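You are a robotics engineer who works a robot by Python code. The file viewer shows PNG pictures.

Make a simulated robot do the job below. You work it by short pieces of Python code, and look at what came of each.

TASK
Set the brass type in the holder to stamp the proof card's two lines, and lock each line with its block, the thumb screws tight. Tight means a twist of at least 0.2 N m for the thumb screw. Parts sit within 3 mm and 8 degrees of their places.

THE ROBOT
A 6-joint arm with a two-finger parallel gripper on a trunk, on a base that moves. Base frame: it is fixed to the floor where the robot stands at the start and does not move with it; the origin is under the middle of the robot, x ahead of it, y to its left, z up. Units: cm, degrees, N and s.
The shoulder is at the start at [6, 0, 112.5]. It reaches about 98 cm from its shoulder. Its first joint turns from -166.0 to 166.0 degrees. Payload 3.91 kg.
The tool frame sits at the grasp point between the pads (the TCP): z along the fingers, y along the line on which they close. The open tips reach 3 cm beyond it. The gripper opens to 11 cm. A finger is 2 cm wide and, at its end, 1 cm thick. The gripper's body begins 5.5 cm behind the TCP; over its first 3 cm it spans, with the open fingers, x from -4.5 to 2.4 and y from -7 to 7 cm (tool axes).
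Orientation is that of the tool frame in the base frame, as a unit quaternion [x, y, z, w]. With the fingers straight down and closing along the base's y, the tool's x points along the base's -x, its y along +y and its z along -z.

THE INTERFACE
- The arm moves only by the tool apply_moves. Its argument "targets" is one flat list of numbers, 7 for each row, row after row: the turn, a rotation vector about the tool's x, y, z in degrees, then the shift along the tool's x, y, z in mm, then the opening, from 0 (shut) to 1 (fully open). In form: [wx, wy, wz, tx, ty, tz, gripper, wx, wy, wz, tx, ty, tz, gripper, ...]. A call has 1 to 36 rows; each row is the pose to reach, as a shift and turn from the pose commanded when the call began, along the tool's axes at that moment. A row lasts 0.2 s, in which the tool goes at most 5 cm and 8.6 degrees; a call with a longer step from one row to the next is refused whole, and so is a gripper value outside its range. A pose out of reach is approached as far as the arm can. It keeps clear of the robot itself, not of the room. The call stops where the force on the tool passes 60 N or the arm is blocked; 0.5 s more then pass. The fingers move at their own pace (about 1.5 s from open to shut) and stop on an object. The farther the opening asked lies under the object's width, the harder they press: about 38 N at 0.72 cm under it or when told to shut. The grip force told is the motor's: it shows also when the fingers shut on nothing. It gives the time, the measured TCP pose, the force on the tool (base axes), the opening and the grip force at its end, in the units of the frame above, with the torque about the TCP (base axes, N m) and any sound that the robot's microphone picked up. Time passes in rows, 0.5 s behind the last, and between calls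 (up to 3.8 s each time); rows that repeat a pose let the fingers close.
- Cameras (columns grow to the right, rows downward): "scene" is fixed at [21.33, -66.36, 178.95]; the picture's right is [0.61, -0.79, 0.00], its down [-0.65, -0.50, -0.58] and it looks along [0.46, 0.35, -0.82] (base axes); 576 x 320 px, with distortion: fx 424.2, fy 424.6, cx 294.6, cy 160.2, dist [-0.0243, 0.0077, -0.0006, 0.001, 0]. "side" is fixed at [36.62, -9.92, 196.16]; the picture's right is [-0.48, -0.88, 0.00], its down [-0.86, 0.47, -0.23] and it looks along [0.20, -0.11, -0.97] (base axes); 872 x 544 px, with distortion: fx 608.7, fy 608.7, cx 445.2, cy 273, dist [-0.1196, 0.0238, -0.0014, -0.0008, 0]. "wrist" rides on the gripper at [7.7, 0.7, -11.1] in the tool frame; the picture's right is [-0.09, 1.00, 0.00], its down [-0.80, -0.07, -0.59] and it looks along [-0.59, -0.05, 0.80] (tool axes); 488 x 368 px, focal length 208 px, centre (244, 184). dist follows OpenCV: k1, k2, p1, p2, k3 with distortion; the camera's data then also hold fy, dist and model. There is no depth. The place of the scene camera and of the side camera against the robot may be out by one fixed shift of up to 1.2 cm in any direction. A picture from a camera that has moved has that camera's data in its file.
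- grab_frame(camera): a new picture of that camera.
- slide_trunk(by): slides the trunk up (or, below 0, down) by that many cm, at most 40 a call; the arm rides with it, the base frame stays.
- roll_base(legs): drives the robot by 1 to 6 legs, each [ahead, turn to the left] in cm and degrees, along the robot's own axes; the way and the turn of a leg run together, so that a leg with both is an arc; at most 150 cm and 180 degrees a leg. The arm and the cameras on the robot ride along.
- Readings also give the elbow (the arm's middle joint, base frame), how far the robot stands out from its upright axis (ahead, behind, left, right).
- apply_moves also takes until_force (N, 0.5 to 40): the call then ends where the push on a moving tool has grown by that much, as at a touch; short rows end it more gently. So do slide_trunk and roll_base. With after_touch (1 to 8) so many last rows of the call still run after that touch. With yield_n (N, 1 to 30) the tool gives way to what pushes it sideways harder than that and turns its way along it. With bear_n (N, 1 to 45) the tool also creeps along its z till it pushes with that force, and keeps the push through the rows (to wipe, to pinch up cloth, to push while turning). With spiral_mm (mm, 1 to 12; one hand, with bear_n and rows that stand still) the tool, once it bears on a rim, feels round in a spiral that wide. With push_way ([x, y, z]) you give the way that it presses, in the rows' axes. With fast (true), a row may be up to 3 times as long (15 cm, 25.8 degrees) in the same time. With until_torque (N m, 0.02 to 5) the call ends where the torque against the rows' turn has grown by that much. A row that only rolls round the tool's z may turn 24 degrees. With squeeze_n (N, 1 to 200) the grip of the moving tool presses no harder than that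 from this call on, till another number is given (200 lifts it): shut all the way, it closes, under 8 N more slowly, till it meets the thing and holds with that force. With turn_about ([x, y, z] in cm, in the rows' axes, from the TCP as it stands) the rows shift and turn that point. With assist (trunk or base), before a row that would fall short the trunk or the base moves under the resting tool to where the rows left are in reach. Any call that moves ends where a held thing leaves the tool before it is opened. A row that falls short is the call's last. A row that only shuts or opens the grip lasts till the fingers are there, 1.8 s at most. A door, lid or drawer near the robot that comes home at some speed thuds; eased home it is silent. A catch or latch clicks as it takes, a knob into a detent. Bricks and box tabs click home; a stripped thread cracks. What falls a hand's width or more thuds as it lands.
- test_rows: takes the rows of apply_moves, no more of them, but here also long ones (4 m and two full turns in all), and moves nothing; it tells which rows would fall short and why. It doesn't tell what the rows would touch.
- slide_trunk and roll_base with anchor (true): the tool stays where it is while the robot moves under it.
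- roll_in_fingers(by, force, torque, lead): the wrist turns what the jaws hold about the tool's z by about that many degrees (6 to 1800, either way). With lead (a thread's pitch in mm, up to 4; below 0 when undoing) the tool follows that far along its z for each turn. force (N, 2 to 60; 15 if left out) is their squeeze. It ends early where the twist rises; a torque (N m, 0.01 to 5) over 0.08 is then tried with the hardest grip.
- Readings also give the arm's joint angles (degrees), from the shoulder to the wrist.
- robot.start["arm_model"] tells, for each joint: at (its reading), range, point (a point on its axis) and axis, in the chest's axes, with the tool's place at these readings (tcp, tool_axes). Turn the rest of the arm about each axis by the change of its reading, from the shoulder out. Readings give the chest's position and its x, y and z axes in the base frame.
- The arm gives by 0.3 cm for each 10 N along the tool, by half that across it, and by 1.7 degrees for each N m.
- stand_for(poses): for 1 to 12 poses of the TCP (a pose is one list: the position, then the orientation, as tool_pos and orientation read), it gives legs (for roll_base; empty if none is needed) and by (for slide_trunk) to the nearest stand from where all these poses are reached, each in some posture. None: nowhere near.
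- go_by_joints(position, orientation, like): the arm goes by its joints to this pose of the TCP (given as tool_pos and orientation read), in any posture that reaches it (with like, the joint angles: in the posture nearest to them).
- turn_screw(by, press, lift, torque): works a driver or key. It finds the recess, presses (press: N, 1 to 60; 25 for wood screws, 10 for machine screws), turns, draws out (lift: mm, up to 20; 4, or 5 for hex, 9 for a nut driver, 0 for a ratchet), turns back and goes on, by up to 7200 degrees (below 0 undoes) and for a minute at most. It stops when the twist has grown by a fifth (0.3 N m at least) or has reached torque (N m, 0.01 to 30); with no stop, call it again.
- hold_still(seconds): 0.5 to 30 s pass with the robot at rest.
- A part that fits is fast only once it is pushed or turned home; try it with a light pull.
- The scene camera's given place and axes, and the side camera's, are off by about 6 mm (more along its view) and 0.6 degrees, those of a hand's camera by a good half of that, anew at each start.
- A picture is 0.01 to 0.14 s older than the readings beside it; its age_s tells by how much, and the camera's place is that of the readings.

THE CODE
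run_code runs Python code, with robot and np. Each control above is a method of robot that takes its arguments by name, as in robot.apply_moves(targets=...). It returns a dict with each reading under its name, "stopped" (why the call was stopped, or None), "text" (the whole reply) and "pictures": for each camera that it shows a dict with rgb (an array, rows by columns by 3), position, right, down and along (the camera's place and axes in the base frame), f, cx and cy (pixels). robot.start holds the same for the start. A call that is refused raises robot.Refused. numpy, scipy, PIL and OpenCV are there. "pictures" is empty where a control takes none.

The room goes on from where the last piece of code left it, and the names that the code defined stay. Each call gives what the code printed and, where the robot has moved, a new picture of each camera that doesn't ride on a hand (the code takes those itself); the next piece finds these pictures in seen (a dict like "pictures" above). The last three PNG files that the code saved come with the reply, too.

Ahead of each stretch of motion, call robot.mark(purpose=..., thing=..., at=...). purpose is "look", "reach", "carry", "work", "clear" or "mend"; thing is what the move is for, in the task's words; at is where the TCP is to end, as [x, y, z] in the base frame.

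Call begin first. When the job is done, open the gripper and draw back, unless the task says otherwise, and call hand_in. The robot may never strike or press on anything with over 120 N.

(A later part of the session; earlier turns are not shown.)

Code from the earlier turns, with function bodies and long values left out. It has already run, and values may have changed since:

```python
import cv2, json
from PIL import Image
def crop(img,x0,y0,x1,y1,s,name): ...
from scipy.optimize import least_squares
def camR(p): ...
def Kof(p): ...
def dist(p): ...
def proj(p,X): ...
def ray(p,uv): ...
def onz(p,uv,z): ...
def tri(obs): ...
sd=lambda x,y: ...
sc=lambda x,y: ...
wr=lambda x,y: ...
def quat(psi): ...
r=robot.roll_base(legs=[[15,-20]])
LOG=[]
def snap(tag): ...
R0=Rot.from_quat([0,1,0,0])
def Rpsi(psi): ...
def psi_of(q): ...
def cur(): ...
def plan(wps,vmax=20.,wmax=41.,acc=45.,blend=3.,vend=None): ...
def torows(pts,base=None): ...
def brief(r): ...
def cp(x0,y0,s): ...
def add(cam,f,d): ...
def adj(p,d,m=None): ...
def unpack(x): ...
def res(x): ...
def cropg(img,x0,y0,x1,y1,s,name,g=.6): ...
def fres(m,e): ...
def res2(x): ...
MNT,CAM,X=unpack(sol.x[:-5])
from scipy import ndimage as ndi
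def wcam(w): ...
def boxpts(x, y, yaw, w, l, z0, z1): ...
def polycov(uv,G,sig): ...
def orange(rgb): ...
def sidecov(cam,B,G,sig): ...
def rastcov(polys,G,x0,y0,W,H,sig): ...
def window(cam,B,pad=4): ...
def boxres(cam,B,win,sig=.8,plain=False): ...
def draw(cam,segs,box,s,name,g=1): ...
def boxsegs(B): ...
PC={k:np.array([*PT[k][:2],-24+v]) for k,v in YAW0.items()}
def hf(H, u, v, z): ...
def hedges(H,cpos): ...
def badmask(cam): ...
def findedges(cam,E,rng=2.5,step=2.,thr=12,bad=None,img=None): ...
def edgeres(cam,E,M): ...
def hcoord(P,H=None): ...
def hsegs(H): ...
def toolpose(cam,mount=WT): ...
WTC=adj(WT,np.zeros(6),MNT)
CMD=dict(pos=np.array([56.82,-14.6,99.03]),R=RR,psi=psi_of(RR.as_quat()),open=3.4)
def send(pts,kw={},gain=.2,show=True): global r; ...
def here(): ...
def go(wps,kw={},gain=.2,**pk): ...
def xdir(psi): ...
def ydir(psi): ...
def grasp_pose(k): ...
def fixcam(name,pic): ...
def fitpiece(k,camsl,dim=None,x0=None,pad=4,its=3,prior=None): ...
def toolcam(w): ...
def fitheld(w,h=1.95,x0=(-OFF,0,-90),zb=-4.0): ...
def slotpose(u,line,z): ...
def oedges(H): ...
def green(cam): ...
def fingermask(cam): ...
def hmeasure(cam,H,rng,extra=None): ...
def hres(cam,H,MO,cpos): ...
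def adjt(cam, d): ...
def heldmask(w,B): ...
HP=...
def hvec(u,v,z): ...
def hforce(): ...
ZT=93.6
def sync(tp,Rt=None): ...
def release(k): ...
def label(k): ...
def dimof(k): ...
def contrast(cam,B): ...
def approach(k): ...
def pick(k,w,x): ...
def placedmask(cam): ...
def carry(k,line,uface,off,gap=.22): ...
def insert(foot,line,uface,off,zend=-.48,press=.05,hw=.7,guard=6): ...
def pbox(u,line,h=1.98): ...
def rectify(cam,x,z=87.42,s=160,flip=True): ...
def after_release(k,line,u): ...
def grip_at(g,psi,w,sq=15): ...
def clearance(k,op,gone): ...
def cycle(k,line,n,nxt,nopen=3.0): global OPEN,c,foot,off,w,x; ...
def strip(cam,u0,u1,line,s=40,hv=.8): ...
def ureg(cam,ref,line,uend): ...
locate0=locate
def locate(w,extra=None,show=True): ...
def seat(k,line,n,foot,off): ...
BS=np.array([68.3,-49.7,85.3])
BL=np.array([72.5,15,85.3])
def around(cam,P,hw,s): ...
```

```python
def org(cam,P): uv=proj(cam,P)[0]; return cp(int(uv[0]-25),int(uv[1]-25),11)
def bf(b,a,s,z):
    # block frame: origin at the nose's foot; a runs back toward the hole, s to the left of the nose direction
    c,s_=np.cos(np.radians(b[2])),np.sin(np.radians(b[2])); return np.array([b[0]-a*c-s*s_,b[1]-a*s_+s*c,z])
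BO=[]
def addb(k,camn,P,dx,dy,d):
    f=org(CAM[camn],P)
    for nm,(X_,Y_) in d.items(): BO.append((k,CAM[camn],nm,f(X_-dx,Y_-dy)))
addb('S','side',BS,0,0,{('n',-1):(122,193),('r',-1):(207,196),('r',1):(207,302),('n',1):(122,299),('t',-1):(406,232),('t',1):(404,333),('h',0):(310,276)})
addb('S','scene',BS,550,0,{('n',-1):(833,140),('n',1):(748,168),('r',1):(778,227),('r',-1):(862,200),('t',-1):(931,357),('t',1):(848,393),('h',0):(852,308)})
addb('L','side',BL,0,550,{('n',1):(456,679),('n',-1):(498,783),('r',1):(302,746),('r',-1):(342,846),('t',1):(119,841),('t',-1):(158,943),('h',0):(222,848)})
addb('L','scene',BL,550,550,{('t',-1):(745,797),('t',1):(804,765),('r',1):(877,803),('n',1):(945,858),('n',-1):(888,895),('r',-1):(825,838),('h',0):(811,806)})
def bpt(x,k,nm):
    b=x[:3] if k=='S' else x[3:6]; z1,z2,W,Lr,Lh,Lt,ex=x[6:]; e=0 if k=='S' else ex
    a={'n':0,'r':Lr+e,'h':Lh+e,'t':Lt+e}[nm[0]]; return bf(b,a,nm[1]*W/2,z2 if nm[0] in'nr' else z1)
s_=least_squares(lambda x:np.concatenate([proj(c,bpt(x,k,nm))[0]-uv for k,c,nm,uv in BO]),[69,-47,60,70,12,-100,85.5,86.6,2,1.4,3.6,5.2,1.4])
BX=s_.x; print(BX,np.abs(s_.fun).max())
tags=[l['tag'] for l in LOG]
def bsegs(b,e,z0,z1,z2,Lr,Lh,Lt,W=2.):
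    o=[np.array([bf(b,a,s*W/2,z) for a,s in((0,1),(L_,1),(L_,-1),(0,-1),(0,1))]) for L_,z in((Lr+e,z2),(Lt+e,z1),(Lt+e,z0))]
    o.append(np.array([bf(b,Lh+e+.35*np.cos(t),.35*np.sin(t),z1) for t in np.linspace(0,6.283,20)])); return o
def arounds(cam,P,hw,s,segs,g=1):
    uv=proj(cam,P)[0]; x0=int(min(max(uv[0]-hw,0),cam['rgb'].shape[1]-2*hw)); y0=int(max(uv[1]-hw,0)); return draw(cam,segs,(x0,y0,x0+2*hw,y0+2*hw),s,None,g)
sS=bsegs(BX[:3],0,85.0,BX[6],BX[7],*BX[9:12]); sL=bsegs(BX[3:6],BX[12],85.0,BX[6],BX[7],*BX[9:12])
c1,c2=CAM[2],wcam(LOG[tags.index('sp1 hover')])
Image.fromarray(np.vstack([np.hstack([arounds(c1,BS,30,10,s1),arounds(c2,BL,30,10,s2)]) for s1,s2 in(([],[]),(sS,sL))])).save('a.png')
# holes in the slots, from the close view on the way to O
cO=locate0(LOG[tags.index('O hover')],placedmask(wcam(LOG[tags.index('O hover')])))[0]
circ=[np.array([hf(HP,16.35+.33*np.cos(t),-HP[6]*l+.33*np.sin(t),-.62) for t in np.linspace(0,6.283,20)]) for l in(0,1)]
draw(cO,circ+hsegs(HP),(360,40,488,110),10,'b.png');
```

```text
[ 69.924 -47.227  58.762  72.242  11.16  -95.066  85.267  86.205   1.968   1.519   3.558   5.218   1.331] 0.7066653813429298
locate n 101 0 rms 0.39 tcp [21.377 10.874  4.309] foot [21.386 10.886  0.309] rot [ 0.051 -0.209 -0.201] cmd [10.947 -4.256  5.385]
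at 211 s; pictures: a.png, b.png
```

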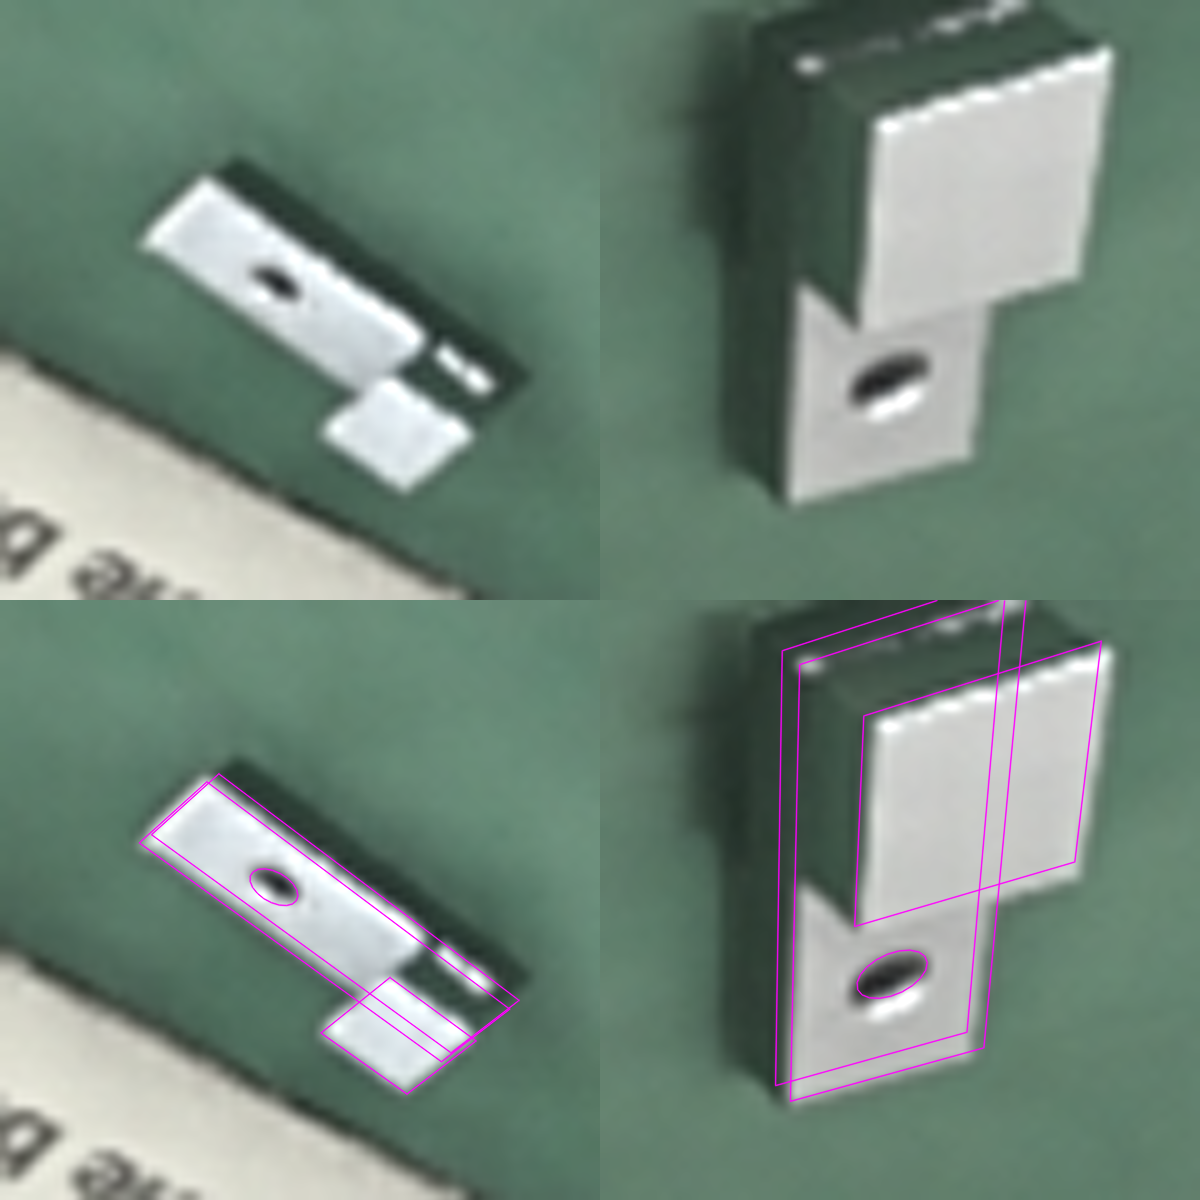

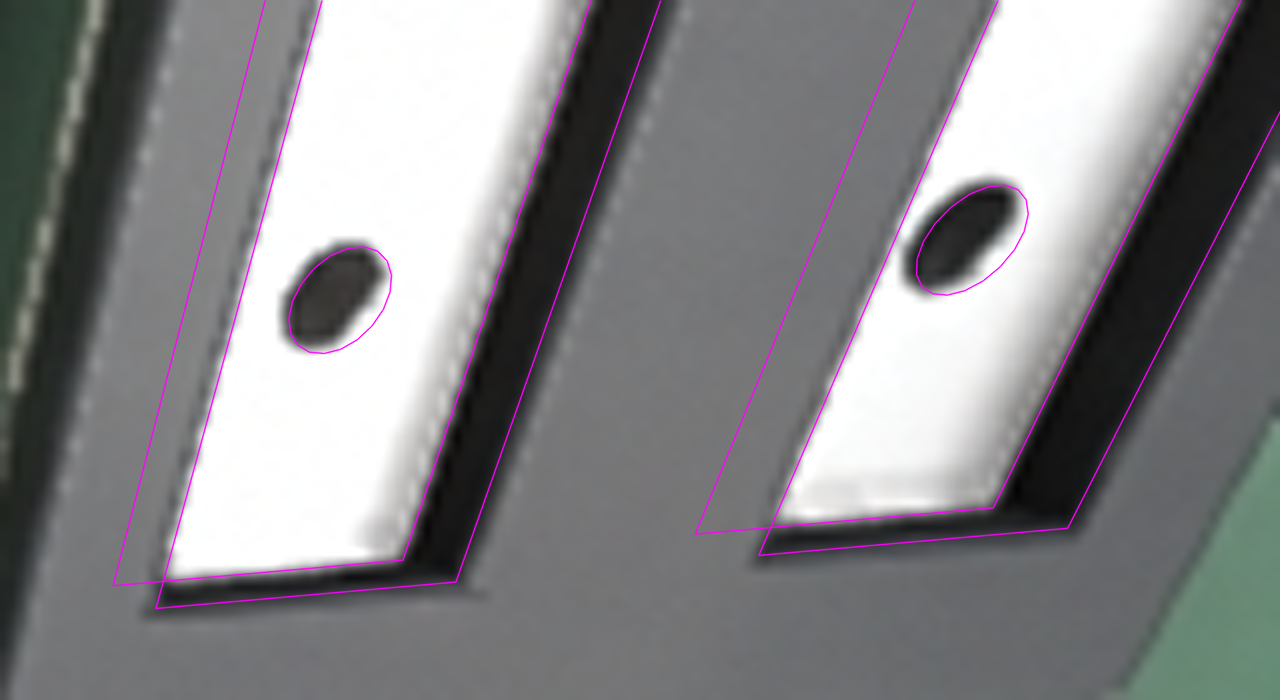

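```python
BK={'S':BX[:3].copy(),'L':BX[3:6].copy()}; EX={'S':0.,'L':1.4}; GA={'S':1.15,'L':1.7}
ZTAB=84.66; ZB=ZTAB+.95+3
def bgrasp(k):
    b=BK[k]; psi=(b[2]+180+160)%360-160; return bf(b,GA[k],0,ZB),psi
def bapproach(k,zt=ZT):
    g,psi=bgrasp(k); robot.mark(purpose='reach',thing={'S':'short block for line 1','L':'long block for line 2'}[k],at=[float(v) for v in g])
    p=CMD['pos'].copy()
    go([[p[0],p[1],zt,CMD['psi'],CMD['open']],[g[0],g[1],zt,psi,3.4],[g[0],g[1],ZB+1.9,psi,3.4]],blend=[1.3,2.8],gain=.1)
    return snap('block '+k+' hover')
print(bgrasp('L'),bgrasp('S'))
w=bapproach('L'); cam=wcam(w); print(toolpose(w)[0])
Image.fromarray(np.hstack([draw(cam,s,(200,105,290,215),8,None,g=.8) for s in([],bsegs(BK['L'],1.4,ZTAB,BX[6],BX[7],1.45,3.6,5.25))])).save('a.png')
```

```text
(array([72.393, 12.854, 88.61 ]), np.float64(84.93436244909952)) (array([ 69.327, -48.21 ,  88.61 ]), np.float64(-121.23806218480001))
10 rows t=213.3 pos=[72.43, 12.98, 90.64] psi=84.89 F=[-0.2, -0.8, -0.3] T=[0.02, 0.01, -0.01] open=3.44 gf=0.1 stop=None err [0.04 0.13 0.13] [ 0.08 -0.08 -0.04]
[72.433 12.971 90.496]
at 213 s; pictures: scene, side, a.png
```

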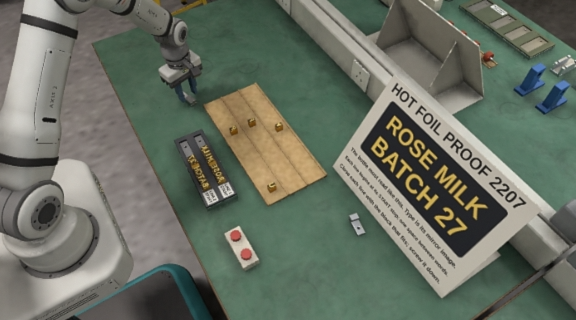

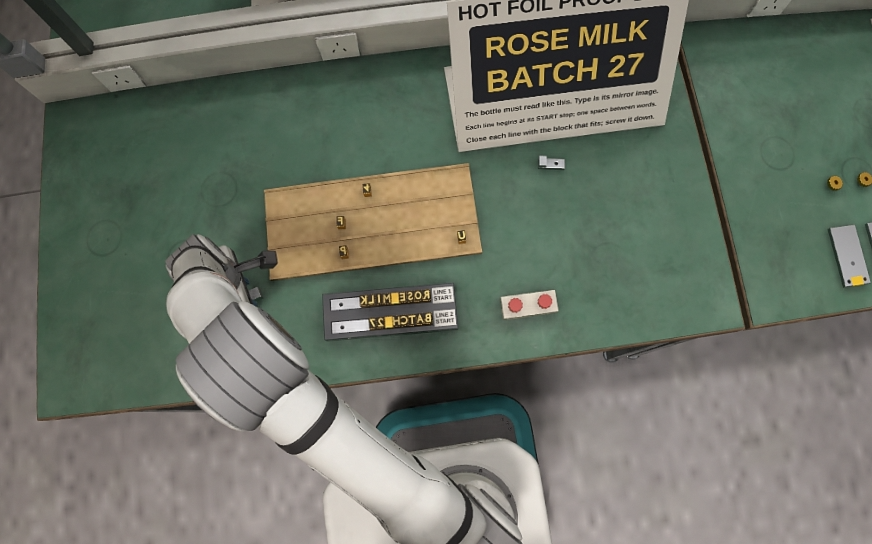

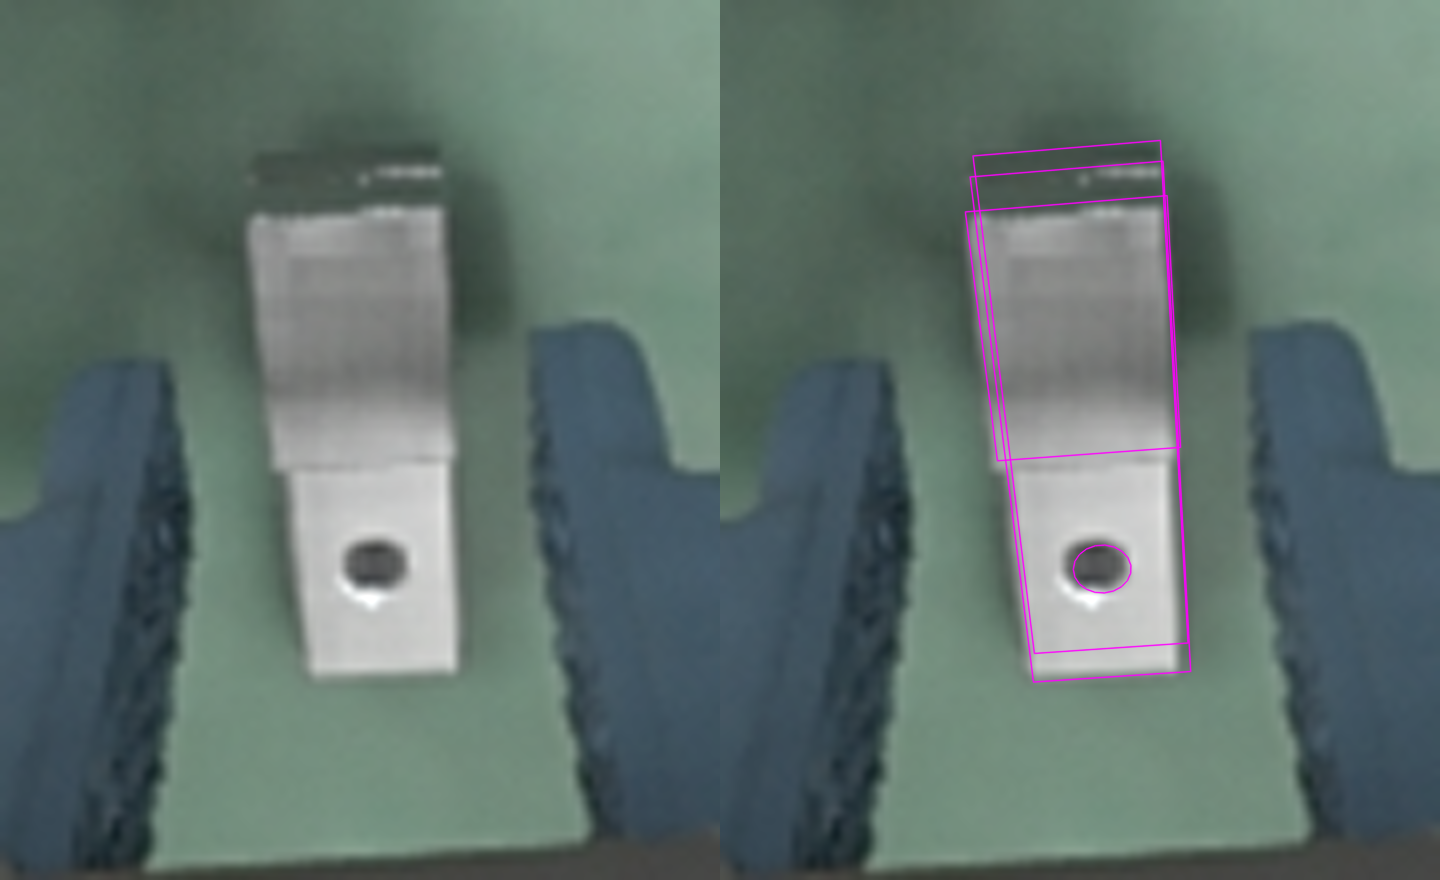

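```python
def bedges(b,e,G):
    z1,z2,W,Lr,Lt=G[:5]; E=[]; o=bf(b,0,0,0); da=bf(b,1,0,0)-o; ds=bf(b,0,1,0)-o
    for s in(-1,1):
        E.append((bf(b,0,s*W/2,z2),bf(b,Lr+e,s*W/2,z2),-s*ds))
        E.append((bf(b,Lr+e+.9,s*W/2,z1),bf(b,Lt+e,s*W/2,z1),-s*ds))
    E.append((bf(b,0,-W/2,z2),bf(b,0,W/2,z2),da)); E.append((bf(b,Lt+e,-W/2,z1),bf(b,Lt+e,W/2,z1),-da))
    return E
def bmeas(cam,b,e,G,rng):
    bad=badmask(cam)
    if 'open' in cam: bad=bad|fingermask(cam)
    return findedges(cam,bedges(b,e,G),rng=rng,step=1.5,bad=bad,thr=8)
tags=[l['tag'] for l in LOG]
bv=[('L',wcam(LOG[tags.index(t)])) for t in('block L hover','sp1 hover','sp1 grip')]+[(k,CAM[c]) for k in'SL' for c in('side','scene')]+[('S',CAM[2])]
xx=np.r_[BK['S'],BK['L'],BX[6],BX[7],1.97,1.45,5.2,np.zeros(3*len(bv))]
for it in range(3):
    gb=lambda x,k:x[:3] if k=='S' else x[3:6]
    Ms=[bmeas(adj(c,np.r_[xx[11+3*i:14+3*i],0,0,0]),gb(xx,k),EX[k],xx[6:11],2 if it==0 else 1.3) for i,(k,c) in enumerate(bv)]
    def rr(x):
        o=[edgeres(adj(c,np.r_[x[11+3*i:14+3*i],0,0,0]),bedges(gb(x,k),EX[k],x[6:11]),Ms[i])/.3 for i,(k,c) in enumerate(bv)]
        return np.concatenate(o+[x[11:]/.08,[(x[9]-1.45)/.1]])
    s_=least_squares(rr,xx,loss='soft_l1'); xx=s_.x
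print(xx[:11],[len(m) for m in Ms]); print(xx[11:].reshape(-1,3))
BG=xx[6:11].copy(); cam=adj(bv[0][1],np.r_[xx[11:14],0,0,0]); f=cp(200,105,8); b=xx[3:6]
def bco(b,P): d=P[:2]-b[:2]; return np.array([d@(bf(b,1,0,0)-bf(b,0,0,0))[:2],d@(bf(b,0,1,0)-bf(b,0,0,0))[:2]])
print('hole near/far/left/right',[bco(b,onz(cam,f(*q),BG[0])[0]) for q in((374,538),(374,608),(335,573),(411,570))])
print('raised rear',bco(b,onz(cam,f(363,463),BG[1])[0]))
for z in(84.5,84.7,84.9): print('nose foot',z,bco(b,onz(cam,f(346,152),z)[0]))
print('plate top at nose',bco(b,onz(cam,f(400,172),BG[0])[0]))
```

```text
[ 69.788 -47.206  59.705  72.229  11.15  -95.75   85.251  86.318   1.962   1.45    5.174] [86, 46, 35, 26, 16, 40, 11, 37]
[[-0.049 -0.103  0.123]
 [-0.034  0.07  -0.069]
 [-0.015  0.031 -0.088]
 [-0.063 -0.015  0.008]
 [-0.001  0.019  0.004]
 [ 0.044 -0.002  0.03 ]
 [ 0.062 -0.017  0.012]
 [ 0.066 -0.003 -0.008]]
hole near/far/left/right [array([ 4.546, -0.017]), array([5.576, 0.05 ]), array([5.019, 0.492]), array([ 5.042, -0.437])]
raised rear [2.874 0.005]
nose foot 84.5 [ 0.054 -0.014]
nose foot 84.7 [-0.019 -0.021]
nose foot 84.9 [-0.091 -0.027]
plate top at nose [ 0.034 -0.583]
at 213 s; pictures: none, as the robot has not moved
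```

```python
BK['S']=xx[:3].copy(); BG=np.array([85.25,86.28,1.962,1.45,5.174])
def bfit(cam,b0,k,G,free_z=False):
    x=np.r_[b0,0.]
    for it in range(3):
        Gz=lambda x:G+np.array([x[3],x[3],0,0,0])
        M=bmeas(cam,x[:3],EX[k],Gz(x),2.5 if it==0 else 1.3)
        s=least_squares(lambda x:np.r_[edgeres(cam,bedges(x[:3],EX[k],Gz(x)),M)/.3,x[3]/(.07 if free_z else .001)],x,loss='soft_l1'); x=s.x
    print('bfit',x,'n',np.bincount([m[0] for m in M],minlength=6),'rms %.2f'%np.sqrt(np.mean(s.fun**2))); return x
GH=BG+np.array([-88.6,-88.6,0,0,0])
def bheld(w,k,b0=None):
    c=toolcam(w); x=bfit(c,np.array([-GA[k],0,180.]) if b0 is None else b0,k,GH,free_z=True)
    return x,draw(c,bsegs(x[:3],EX[k],-3.95+x[3],GH[0]+x[3],GH[1]+x[3],1.45,3.65,5.2),(205,105,285,215),7,None,g=.8)
def bmask(w,x,k):
    P=[bf(x[:3],a,s,z) for a in(0,5.2+EX[k]) for s in(-1,1) for z in(-3.95,-2.3 if a==0 else -3.2)]
    return heldmask(w,np.array(P))
def bpick(k,w):
    BK[k]=bfit(wcam(w),BK[k],k,BG)[:3]; g,psi=bgrasp(k); psi+=360*round((CMD['psi']-psi)/360)
    grip_at(g,psi,w,sq=25); w=snap('block '+k+' grip'); print(toolpose(w)[0]); return bheld(w,k)
BL_={'S':'short block for line 1','L':'long block for line 2'}
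def bcarry(k,line,xh):
    un=16.35-3.65-EX[k]; PSI=HP[2]+90-(xh[2]-180); u=un+.08-xh[0]; tg=slotpose(u,line,HP[3]+3.95+.4)
    robot.mark(purpose='carry',thing=BL_[k],at=[float(v) for v in slotpose(un-xh[0],line,HP[3]+3.35)])
    p0=CMD['pos'].copy(); t1=slotpose(u+.5,line,94.2)
    go([[p0[0],p0[1],94.2,CMD['psi'],0],[*t1,PSI,0],[*tg,PSI,0]],blend=[2.5,1.3],gain=.1)
    return bview(k,line,xh,'place')
def bview(k,line,xh,tag):
    w=snap('block '+k+' '+tag); xh,im=bheld(w,k,xh[:3]); c,tp,Rt=locate(w,bmask(w,xh,k)|placedmask(wcam(w)))
    toW=lambda P:tp+Rt.apply(R0.inv().apply(P))
    pts={n:hcoord(toW(bf(xh[:3],a,0,-3.95+xh[3]))) for n,a in(('nose',0),('hole',3.65+EX[k]),('tail',5.2+EX[k]))}; print(pts)
    return w,c,tp,xh,pts,np.hstack([im,draw(c,hsegs(HP),(205,105,285,215),7,None,g=.8)])
xh,im1=bpick('L',w)
if 1.8<r['opening']<2.05:
    w,c,tp,xh,pts,im2=bcarry('L',1,xh); sync(tp); Image.fromarray(np.hstack([im1,im2])).save('a.png'); draw(c,hsegs(HP),(120,40,350,220),6,'b.png')
```

```text
bfit [ 72.269  11.202 -95.787  -0.   ] n [18 14 18 13 14 10] rms 1.00
5 rows t=215.5 pos=[72.56, 12.86, 88.72] psi=84.41 F=[-1.1, 0.1, 0.6] T=[0.01, 0.0, 0.02] open=1.99 gf=22.5 stop=None err [0.16 0.07 0.11] [0.  0.  0.2]
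[72.526 12.717 88.615]
bfit [ -1.525  -0.017 180.44   -0.088] n [ 0  0  0 14 15 11] rms 0.54
10 rows t=218.0 pos=[57.71, -2.67, 91.58] psi=66.49 F=[-1.1, 1.0, -1.1] T=[-0.03, -0.01, -0.01] open=1.99 gf=22.3 stop=None err [0.11 0.01 0.09] [0.   0.   0.29]
bfit [ -1.583   0.009 179.966  -0.011] n [ 0  0  0 14 16 11] rms 0.48
locate tcp [12.841 -4.052  4.409] foot [12.847 -4.053  0.409] cmd [12.91  -4.19   4.359] ureg 0.07 q 0.76
{'nose': array([11.264, -4.068,  0.445]), 'hole': array([16.314, -4.044,  0.453]), 'tail': array([17.864, -4.036,  0.455])}
at 218 s; pictures: scene, side, a.png, b.png
```

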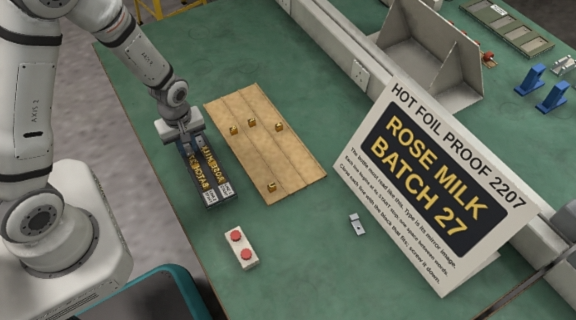

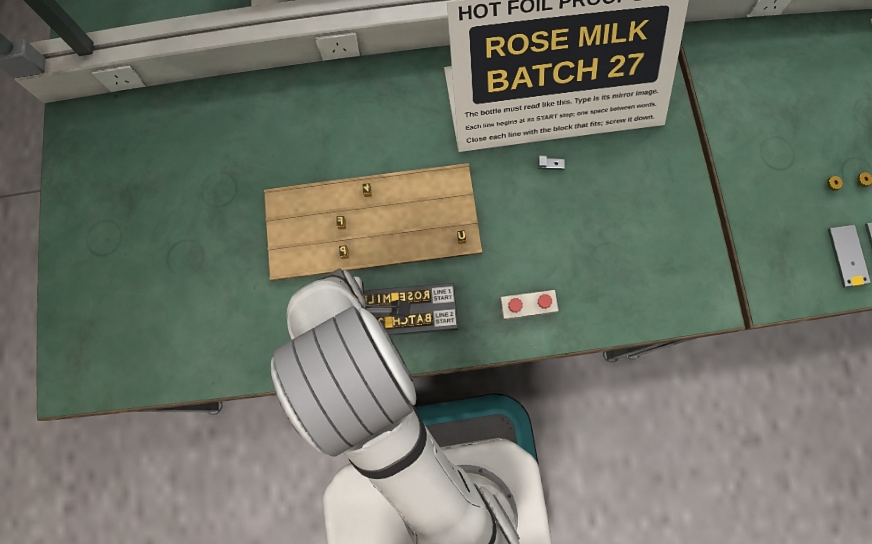

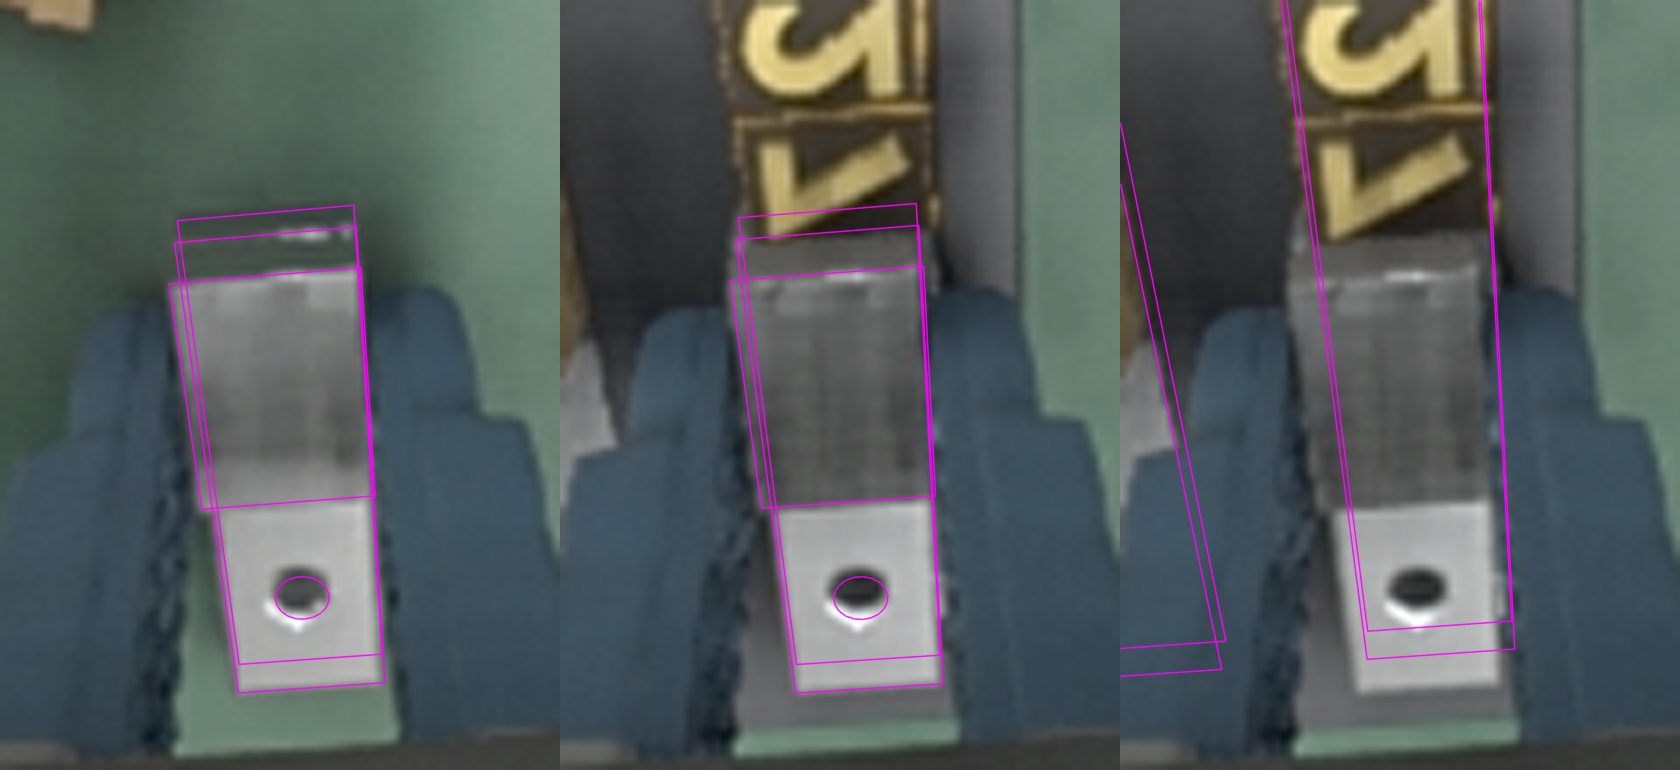

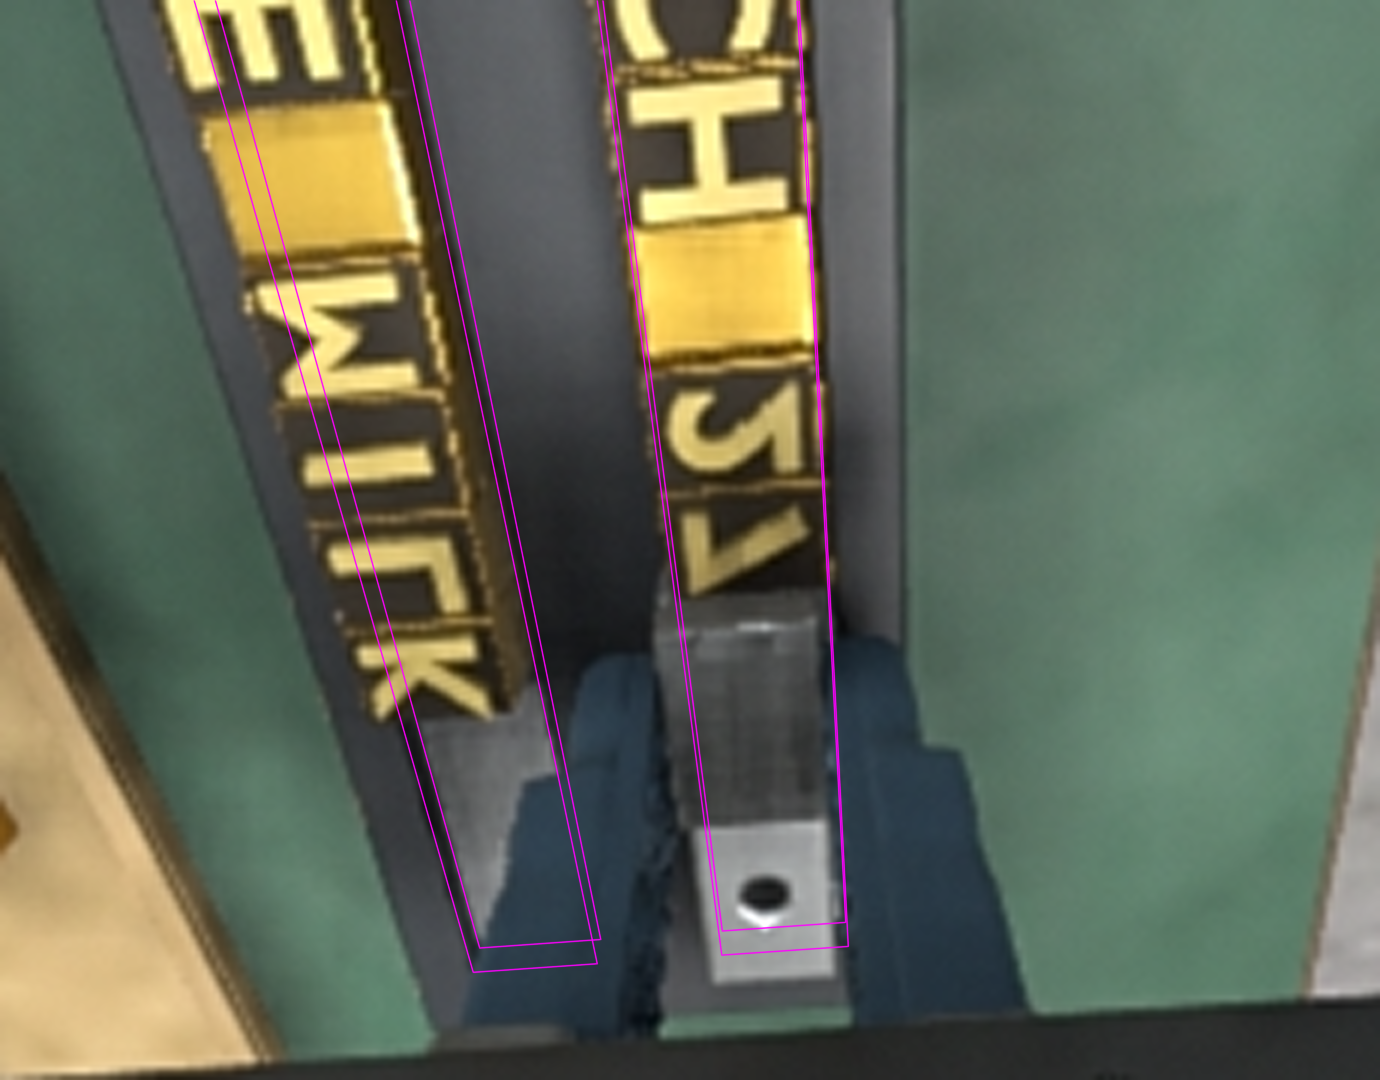

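```python
def bmeas(cam,b,e,G,rng):
    a=cam['rgb'].astype(int); bad=ndi.binary_dilation((a[...,0]-a[...,2]>55),iterations=2)
    E=bedges(b,e,G); M=findedges(cam,E,rng=rng,step=1.,bad=bad,thr=8)
    if 'open' in cam and cam['open']<2.3: M=[m for m in M if m[0] not in(0,2)]
    return M
tags=[l['tag'] for l in LOG]
for t in('block L grip','block L place'):
    bheld(LOG[tags.index(t)],'L',np.array([-1.55,0,180.2]))
mo=hmeasure(c,HP,1.5,bmask(w,xh,'L')|placedmask(c)); print(len(mo[0]),np.bincount([m[0] for m in mo[1]]),edgeres(c,oedges(HP),mo[1]).round(1))
print((toolpose(c,WTC)[1]*Rpsi(HP[2]+90).inv()).as_rotvec(degrees=True))
```

```text
bfit [ -1.511  -0.041 180.571  -0.113] n [ 0 20  0 20 22 16] rms 0.75
bfit [ -1.57    0.006 179.856  -0.032] n [ 0 20  0 20 23 16] rms 1.00
11 [55 31] [-0.2  0.1 -0.2 -0.  -0.1 -0.2 -0.2 -0.1 -0.1 -0.1 -0.  -0.   0.  -0.1  0.1 -0.  -0.  -0.  -0.1 -0.1  0.  -0.1 -0.2  0.1  0.   0.  -0.1  0.   0.  -0.   0.1
  0.1 -0.1  0.4 -0.  -0.   0.1  0.1 -0.2  0.1 -0.  -0.  -0.   0.4  0.2  0.1  0.   0.   0.  -0.   0.1  0.   0.2 -0.  -0.  -0.2 -0.2 -0.1 -0.  -0.   0.  -0.5
  0.1 -0.2 -0.2 -0.2  0.2 -0.3  0.2 -0.2 -0.1 -0.1 -0.1  0.1  0.1  0.1  0.2  0.1  0.3  0.2  0.2  0.3  0.3  0.3  0.4  0.3]
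[ 0.085 -0.02  -0.243]
at 218 s; pictures: none, as the robot has not moved
```

```python
def binsert(du,dv,dz,dpsi,guard=6):
    p=CMD['pos'].copy(); ps=CMD['psi']+dpsi
    steps=[(du,dv,-.08),(du,dv,.25*dz),(du,dv,.45*dz),(du,dv,.62*dz),(du,dv,.78*dz),(du,dv,.91*dz),(du,dv,dz)]
    send([[*(p+hvec(*s)),ps,0] for s in steps],dict(until_force=guard),gain=0.); print('force u,v,z',hforce())
binsert(.06,-.165,-1.05,.12)
w,c,tp,xh,pts,im2=bview('L',1,xh,'seated'); Image.fromarray(im2).save('a.png')
```

```text
7 rows t=220.0 pos=[57.64, -2.52, 90.64] psi=66.49 F=[0.2, -0.9, -1.3] T=[0.0, 0.01, 0.01] open=1.99 gf=22.2 stop=stopped in row 7: the force on the tool changed by as much as was asked; the commanded pose now lies on the row's line, as far along as the tool got err [0.06 0.16 0.14] [0.03 0.16 0.14]
force u,v,z [-0.747  0.541 -1.3  ]
bfit [ -1.568   0.028 179.514  -0.044] n [ 0 20  0 20 22 16] rms 0.83
locate tcp [12.912 -4.273  3.578] foot [12.92  -4.274 -0.422] cmd [13.07  -4.224  3.502] ureg 0.02 q 0.75
{'nose': array([11.353, -4.308, -0.419]), 'hole': array([16.402, -4.246, -0.409]), 'tail': array([17.952, -4.226, -0.406])}
at 220 s; pictures: scene, side, a.png
```

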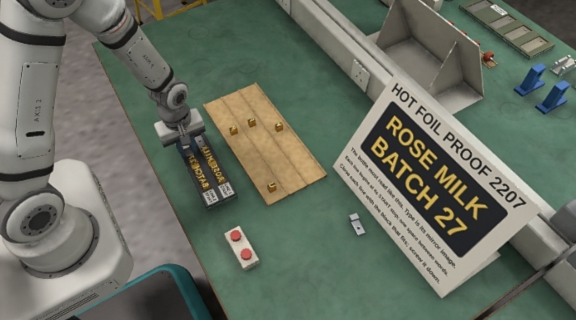

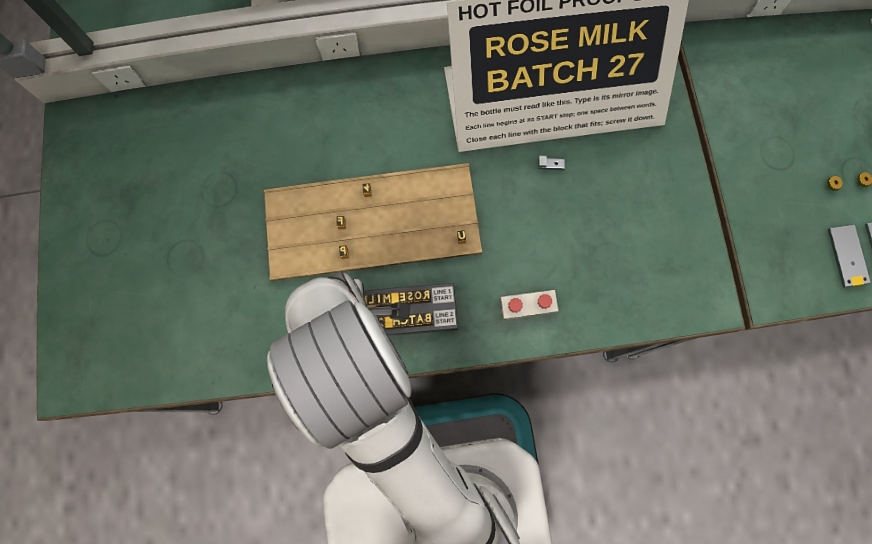

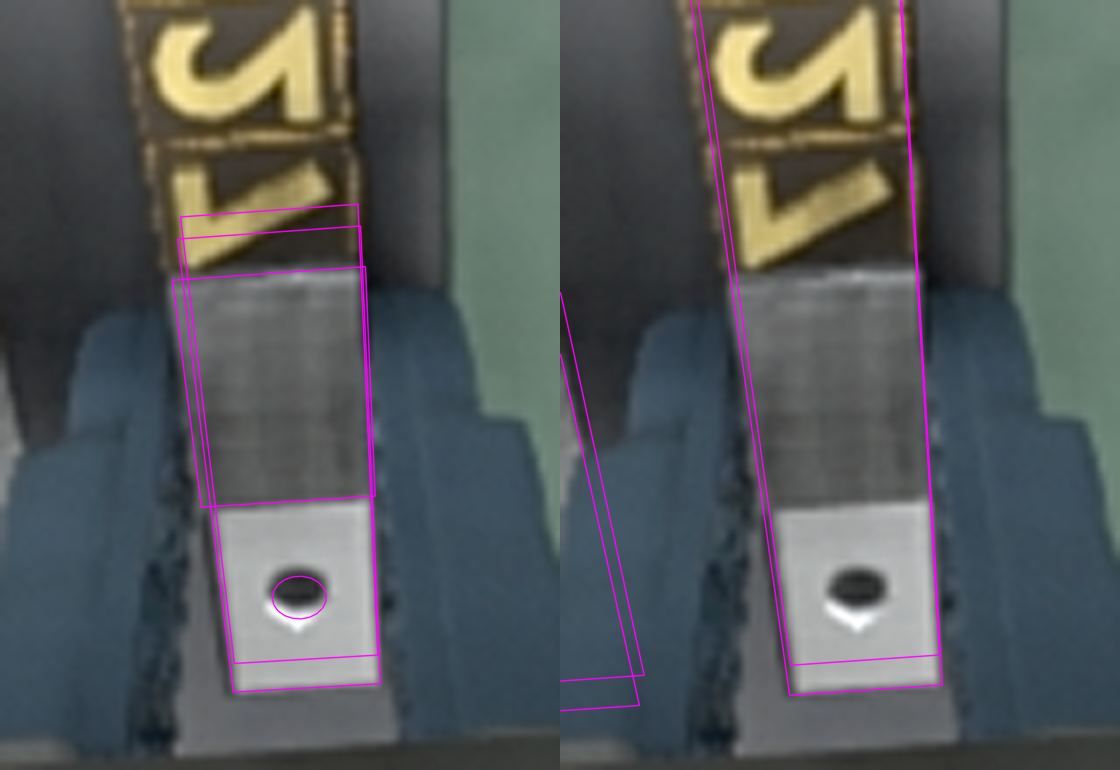

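```python
CMD.update(pos=np.array(tp)+hvec(0,0,-.03),R=Rpsi(66.55),psi=66.55); OPEN=3.2
_lab=label
def label(k): return BL_[k] if k in('BS','BL') and False else ({'BS':BL_['S'],'BL':BL_['L']}.get(k) or _lab(k))
release('BL')
def blockmask(cam):
    m=np.zeros((368,488),np.uint8)
    for line,un in BLOCKS:
        P=[hf(HP,a,-HP[6]*line+b,z) for a,z in((un,-.6),(un,1.1),(15.3-1.1,1.1),(18.2,0.1),(18.2,-.6)) for b in(-1.05,1.05)]
        if min((np.array(P)-cam['position'])@cam['along'])>2: cv2.fillConvexPoly(m,cv2.convexHull(np.round(proj(cam,P)).astype(np.int32)),1)
    return ndi.binary_dilation(m>0,iterations=3)
BLOCKS=[(1,11.3)]
w=snap('block L free'); c,tp,Rt=locate(w,placedmask(wcam(w))|blockmask(wcam(w))); sync(tp)
GS=BG+(HP[3]-.6-ZTAB)*np.array([1,1,0,0,0])
p=hf(HP,11.33,-HP[6],0); xb=bfit(c,np.array([p[0],p[1],HP[2]-90]),'L',GS); print(hcoord(bf(xb[:3],0,0,87)),hcoord(bf(xb[:3],5.05,0,87)),xb[2]-(HP[2]-90))
Image.fromarray(np.hstack([draw(c,s,(200,100,290,210),8,None,g=.8) for s in([],bsegs(xb[:3],1.4,HP[3]-.6,GS[0],GS[1],1.45,3.65,5.2)[:2]+[hsegs(HP)[2]])])).save('a.png')
```

```text
4 rows t=221.4 pos=[57.47, -2.46, 92.51] psi=66.49 F=[0.4, -0.3, -0.5] T=[-0.01, 0.03, 0.0] open=3.18 gf=0.0 stop=None err [-0.06  0.19  0.02] [ 0.    0.   -0.06]
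locate tcp [12.922 -4.36   5.377] foot [12.922 -4.361  1.377] cmd [12.912 -4.273  5.348] ureg 0.08 q 0.76
bfit [  56.981   -4.073 -113.123    0.   ] n [26 19 26 19 18 15] rms 1.11
[11.383 -4.214 -0.138] [16.433 -4.235 -0.138] 0.24102450848168644
at 221 s; pictures: scene, side, a.png
```

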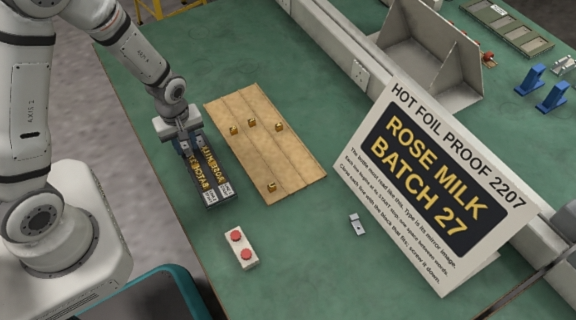

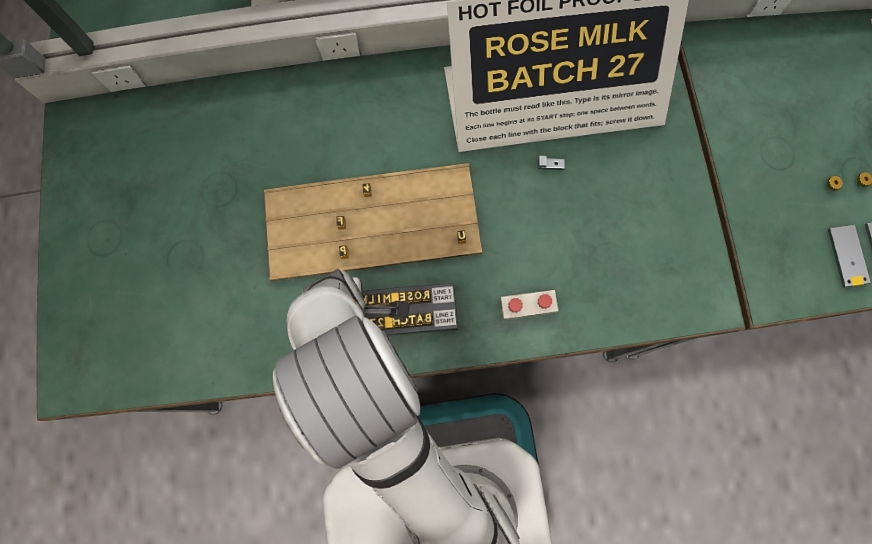

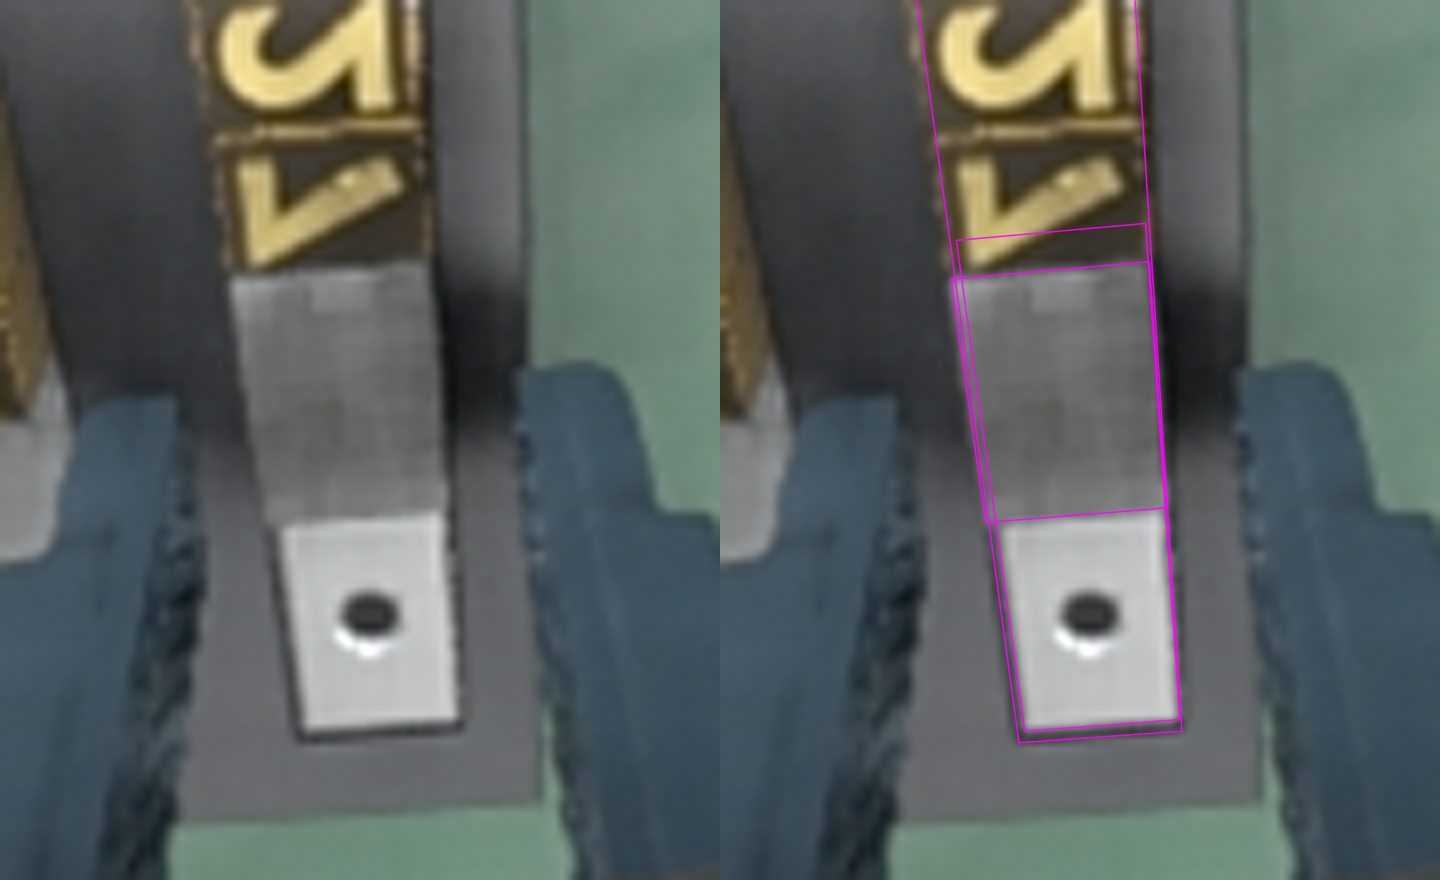

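```python
BK['S'][:2]+=.2*(xdir(66.6)-xdir(-120))[:2]
w=bapproach('S'); cam=wcam(w); print(toolpose(w)[0],r['joint angles'])
xb=bfit(cam,BK['S'],'S',BG)
Image.fromarray(np.hstack([draw(cam,s,(200,105,290,215),8,None,g=.8) for s in([],bsegs(xb[:3],0,ZTAB,BG[0],BG[1],1.45,3.65,5.2))])).save('a.png')
```

```text
27 rows t=227.3 pos=[68.97, -48.58, 90.64] psi=-120.25 F=[0.3, 0.5, 0.1] T=[0.0, 0.0, 0.0] open=3.27 gf=0.0 stop=None err [-0.06 -0.02  0.13] [0.   0.   0.04]
[ 68.981 -48.601  90.667] [23.4, 55.2, 0.0, 75.0, 0.1, 49.8, 77.2]
bfit [ 69.621 -47.657  58.98   -0.   ] n [11 21 11 20 20 15] rms 0.97
at 227 s; pictures: scene, side, a.png
```

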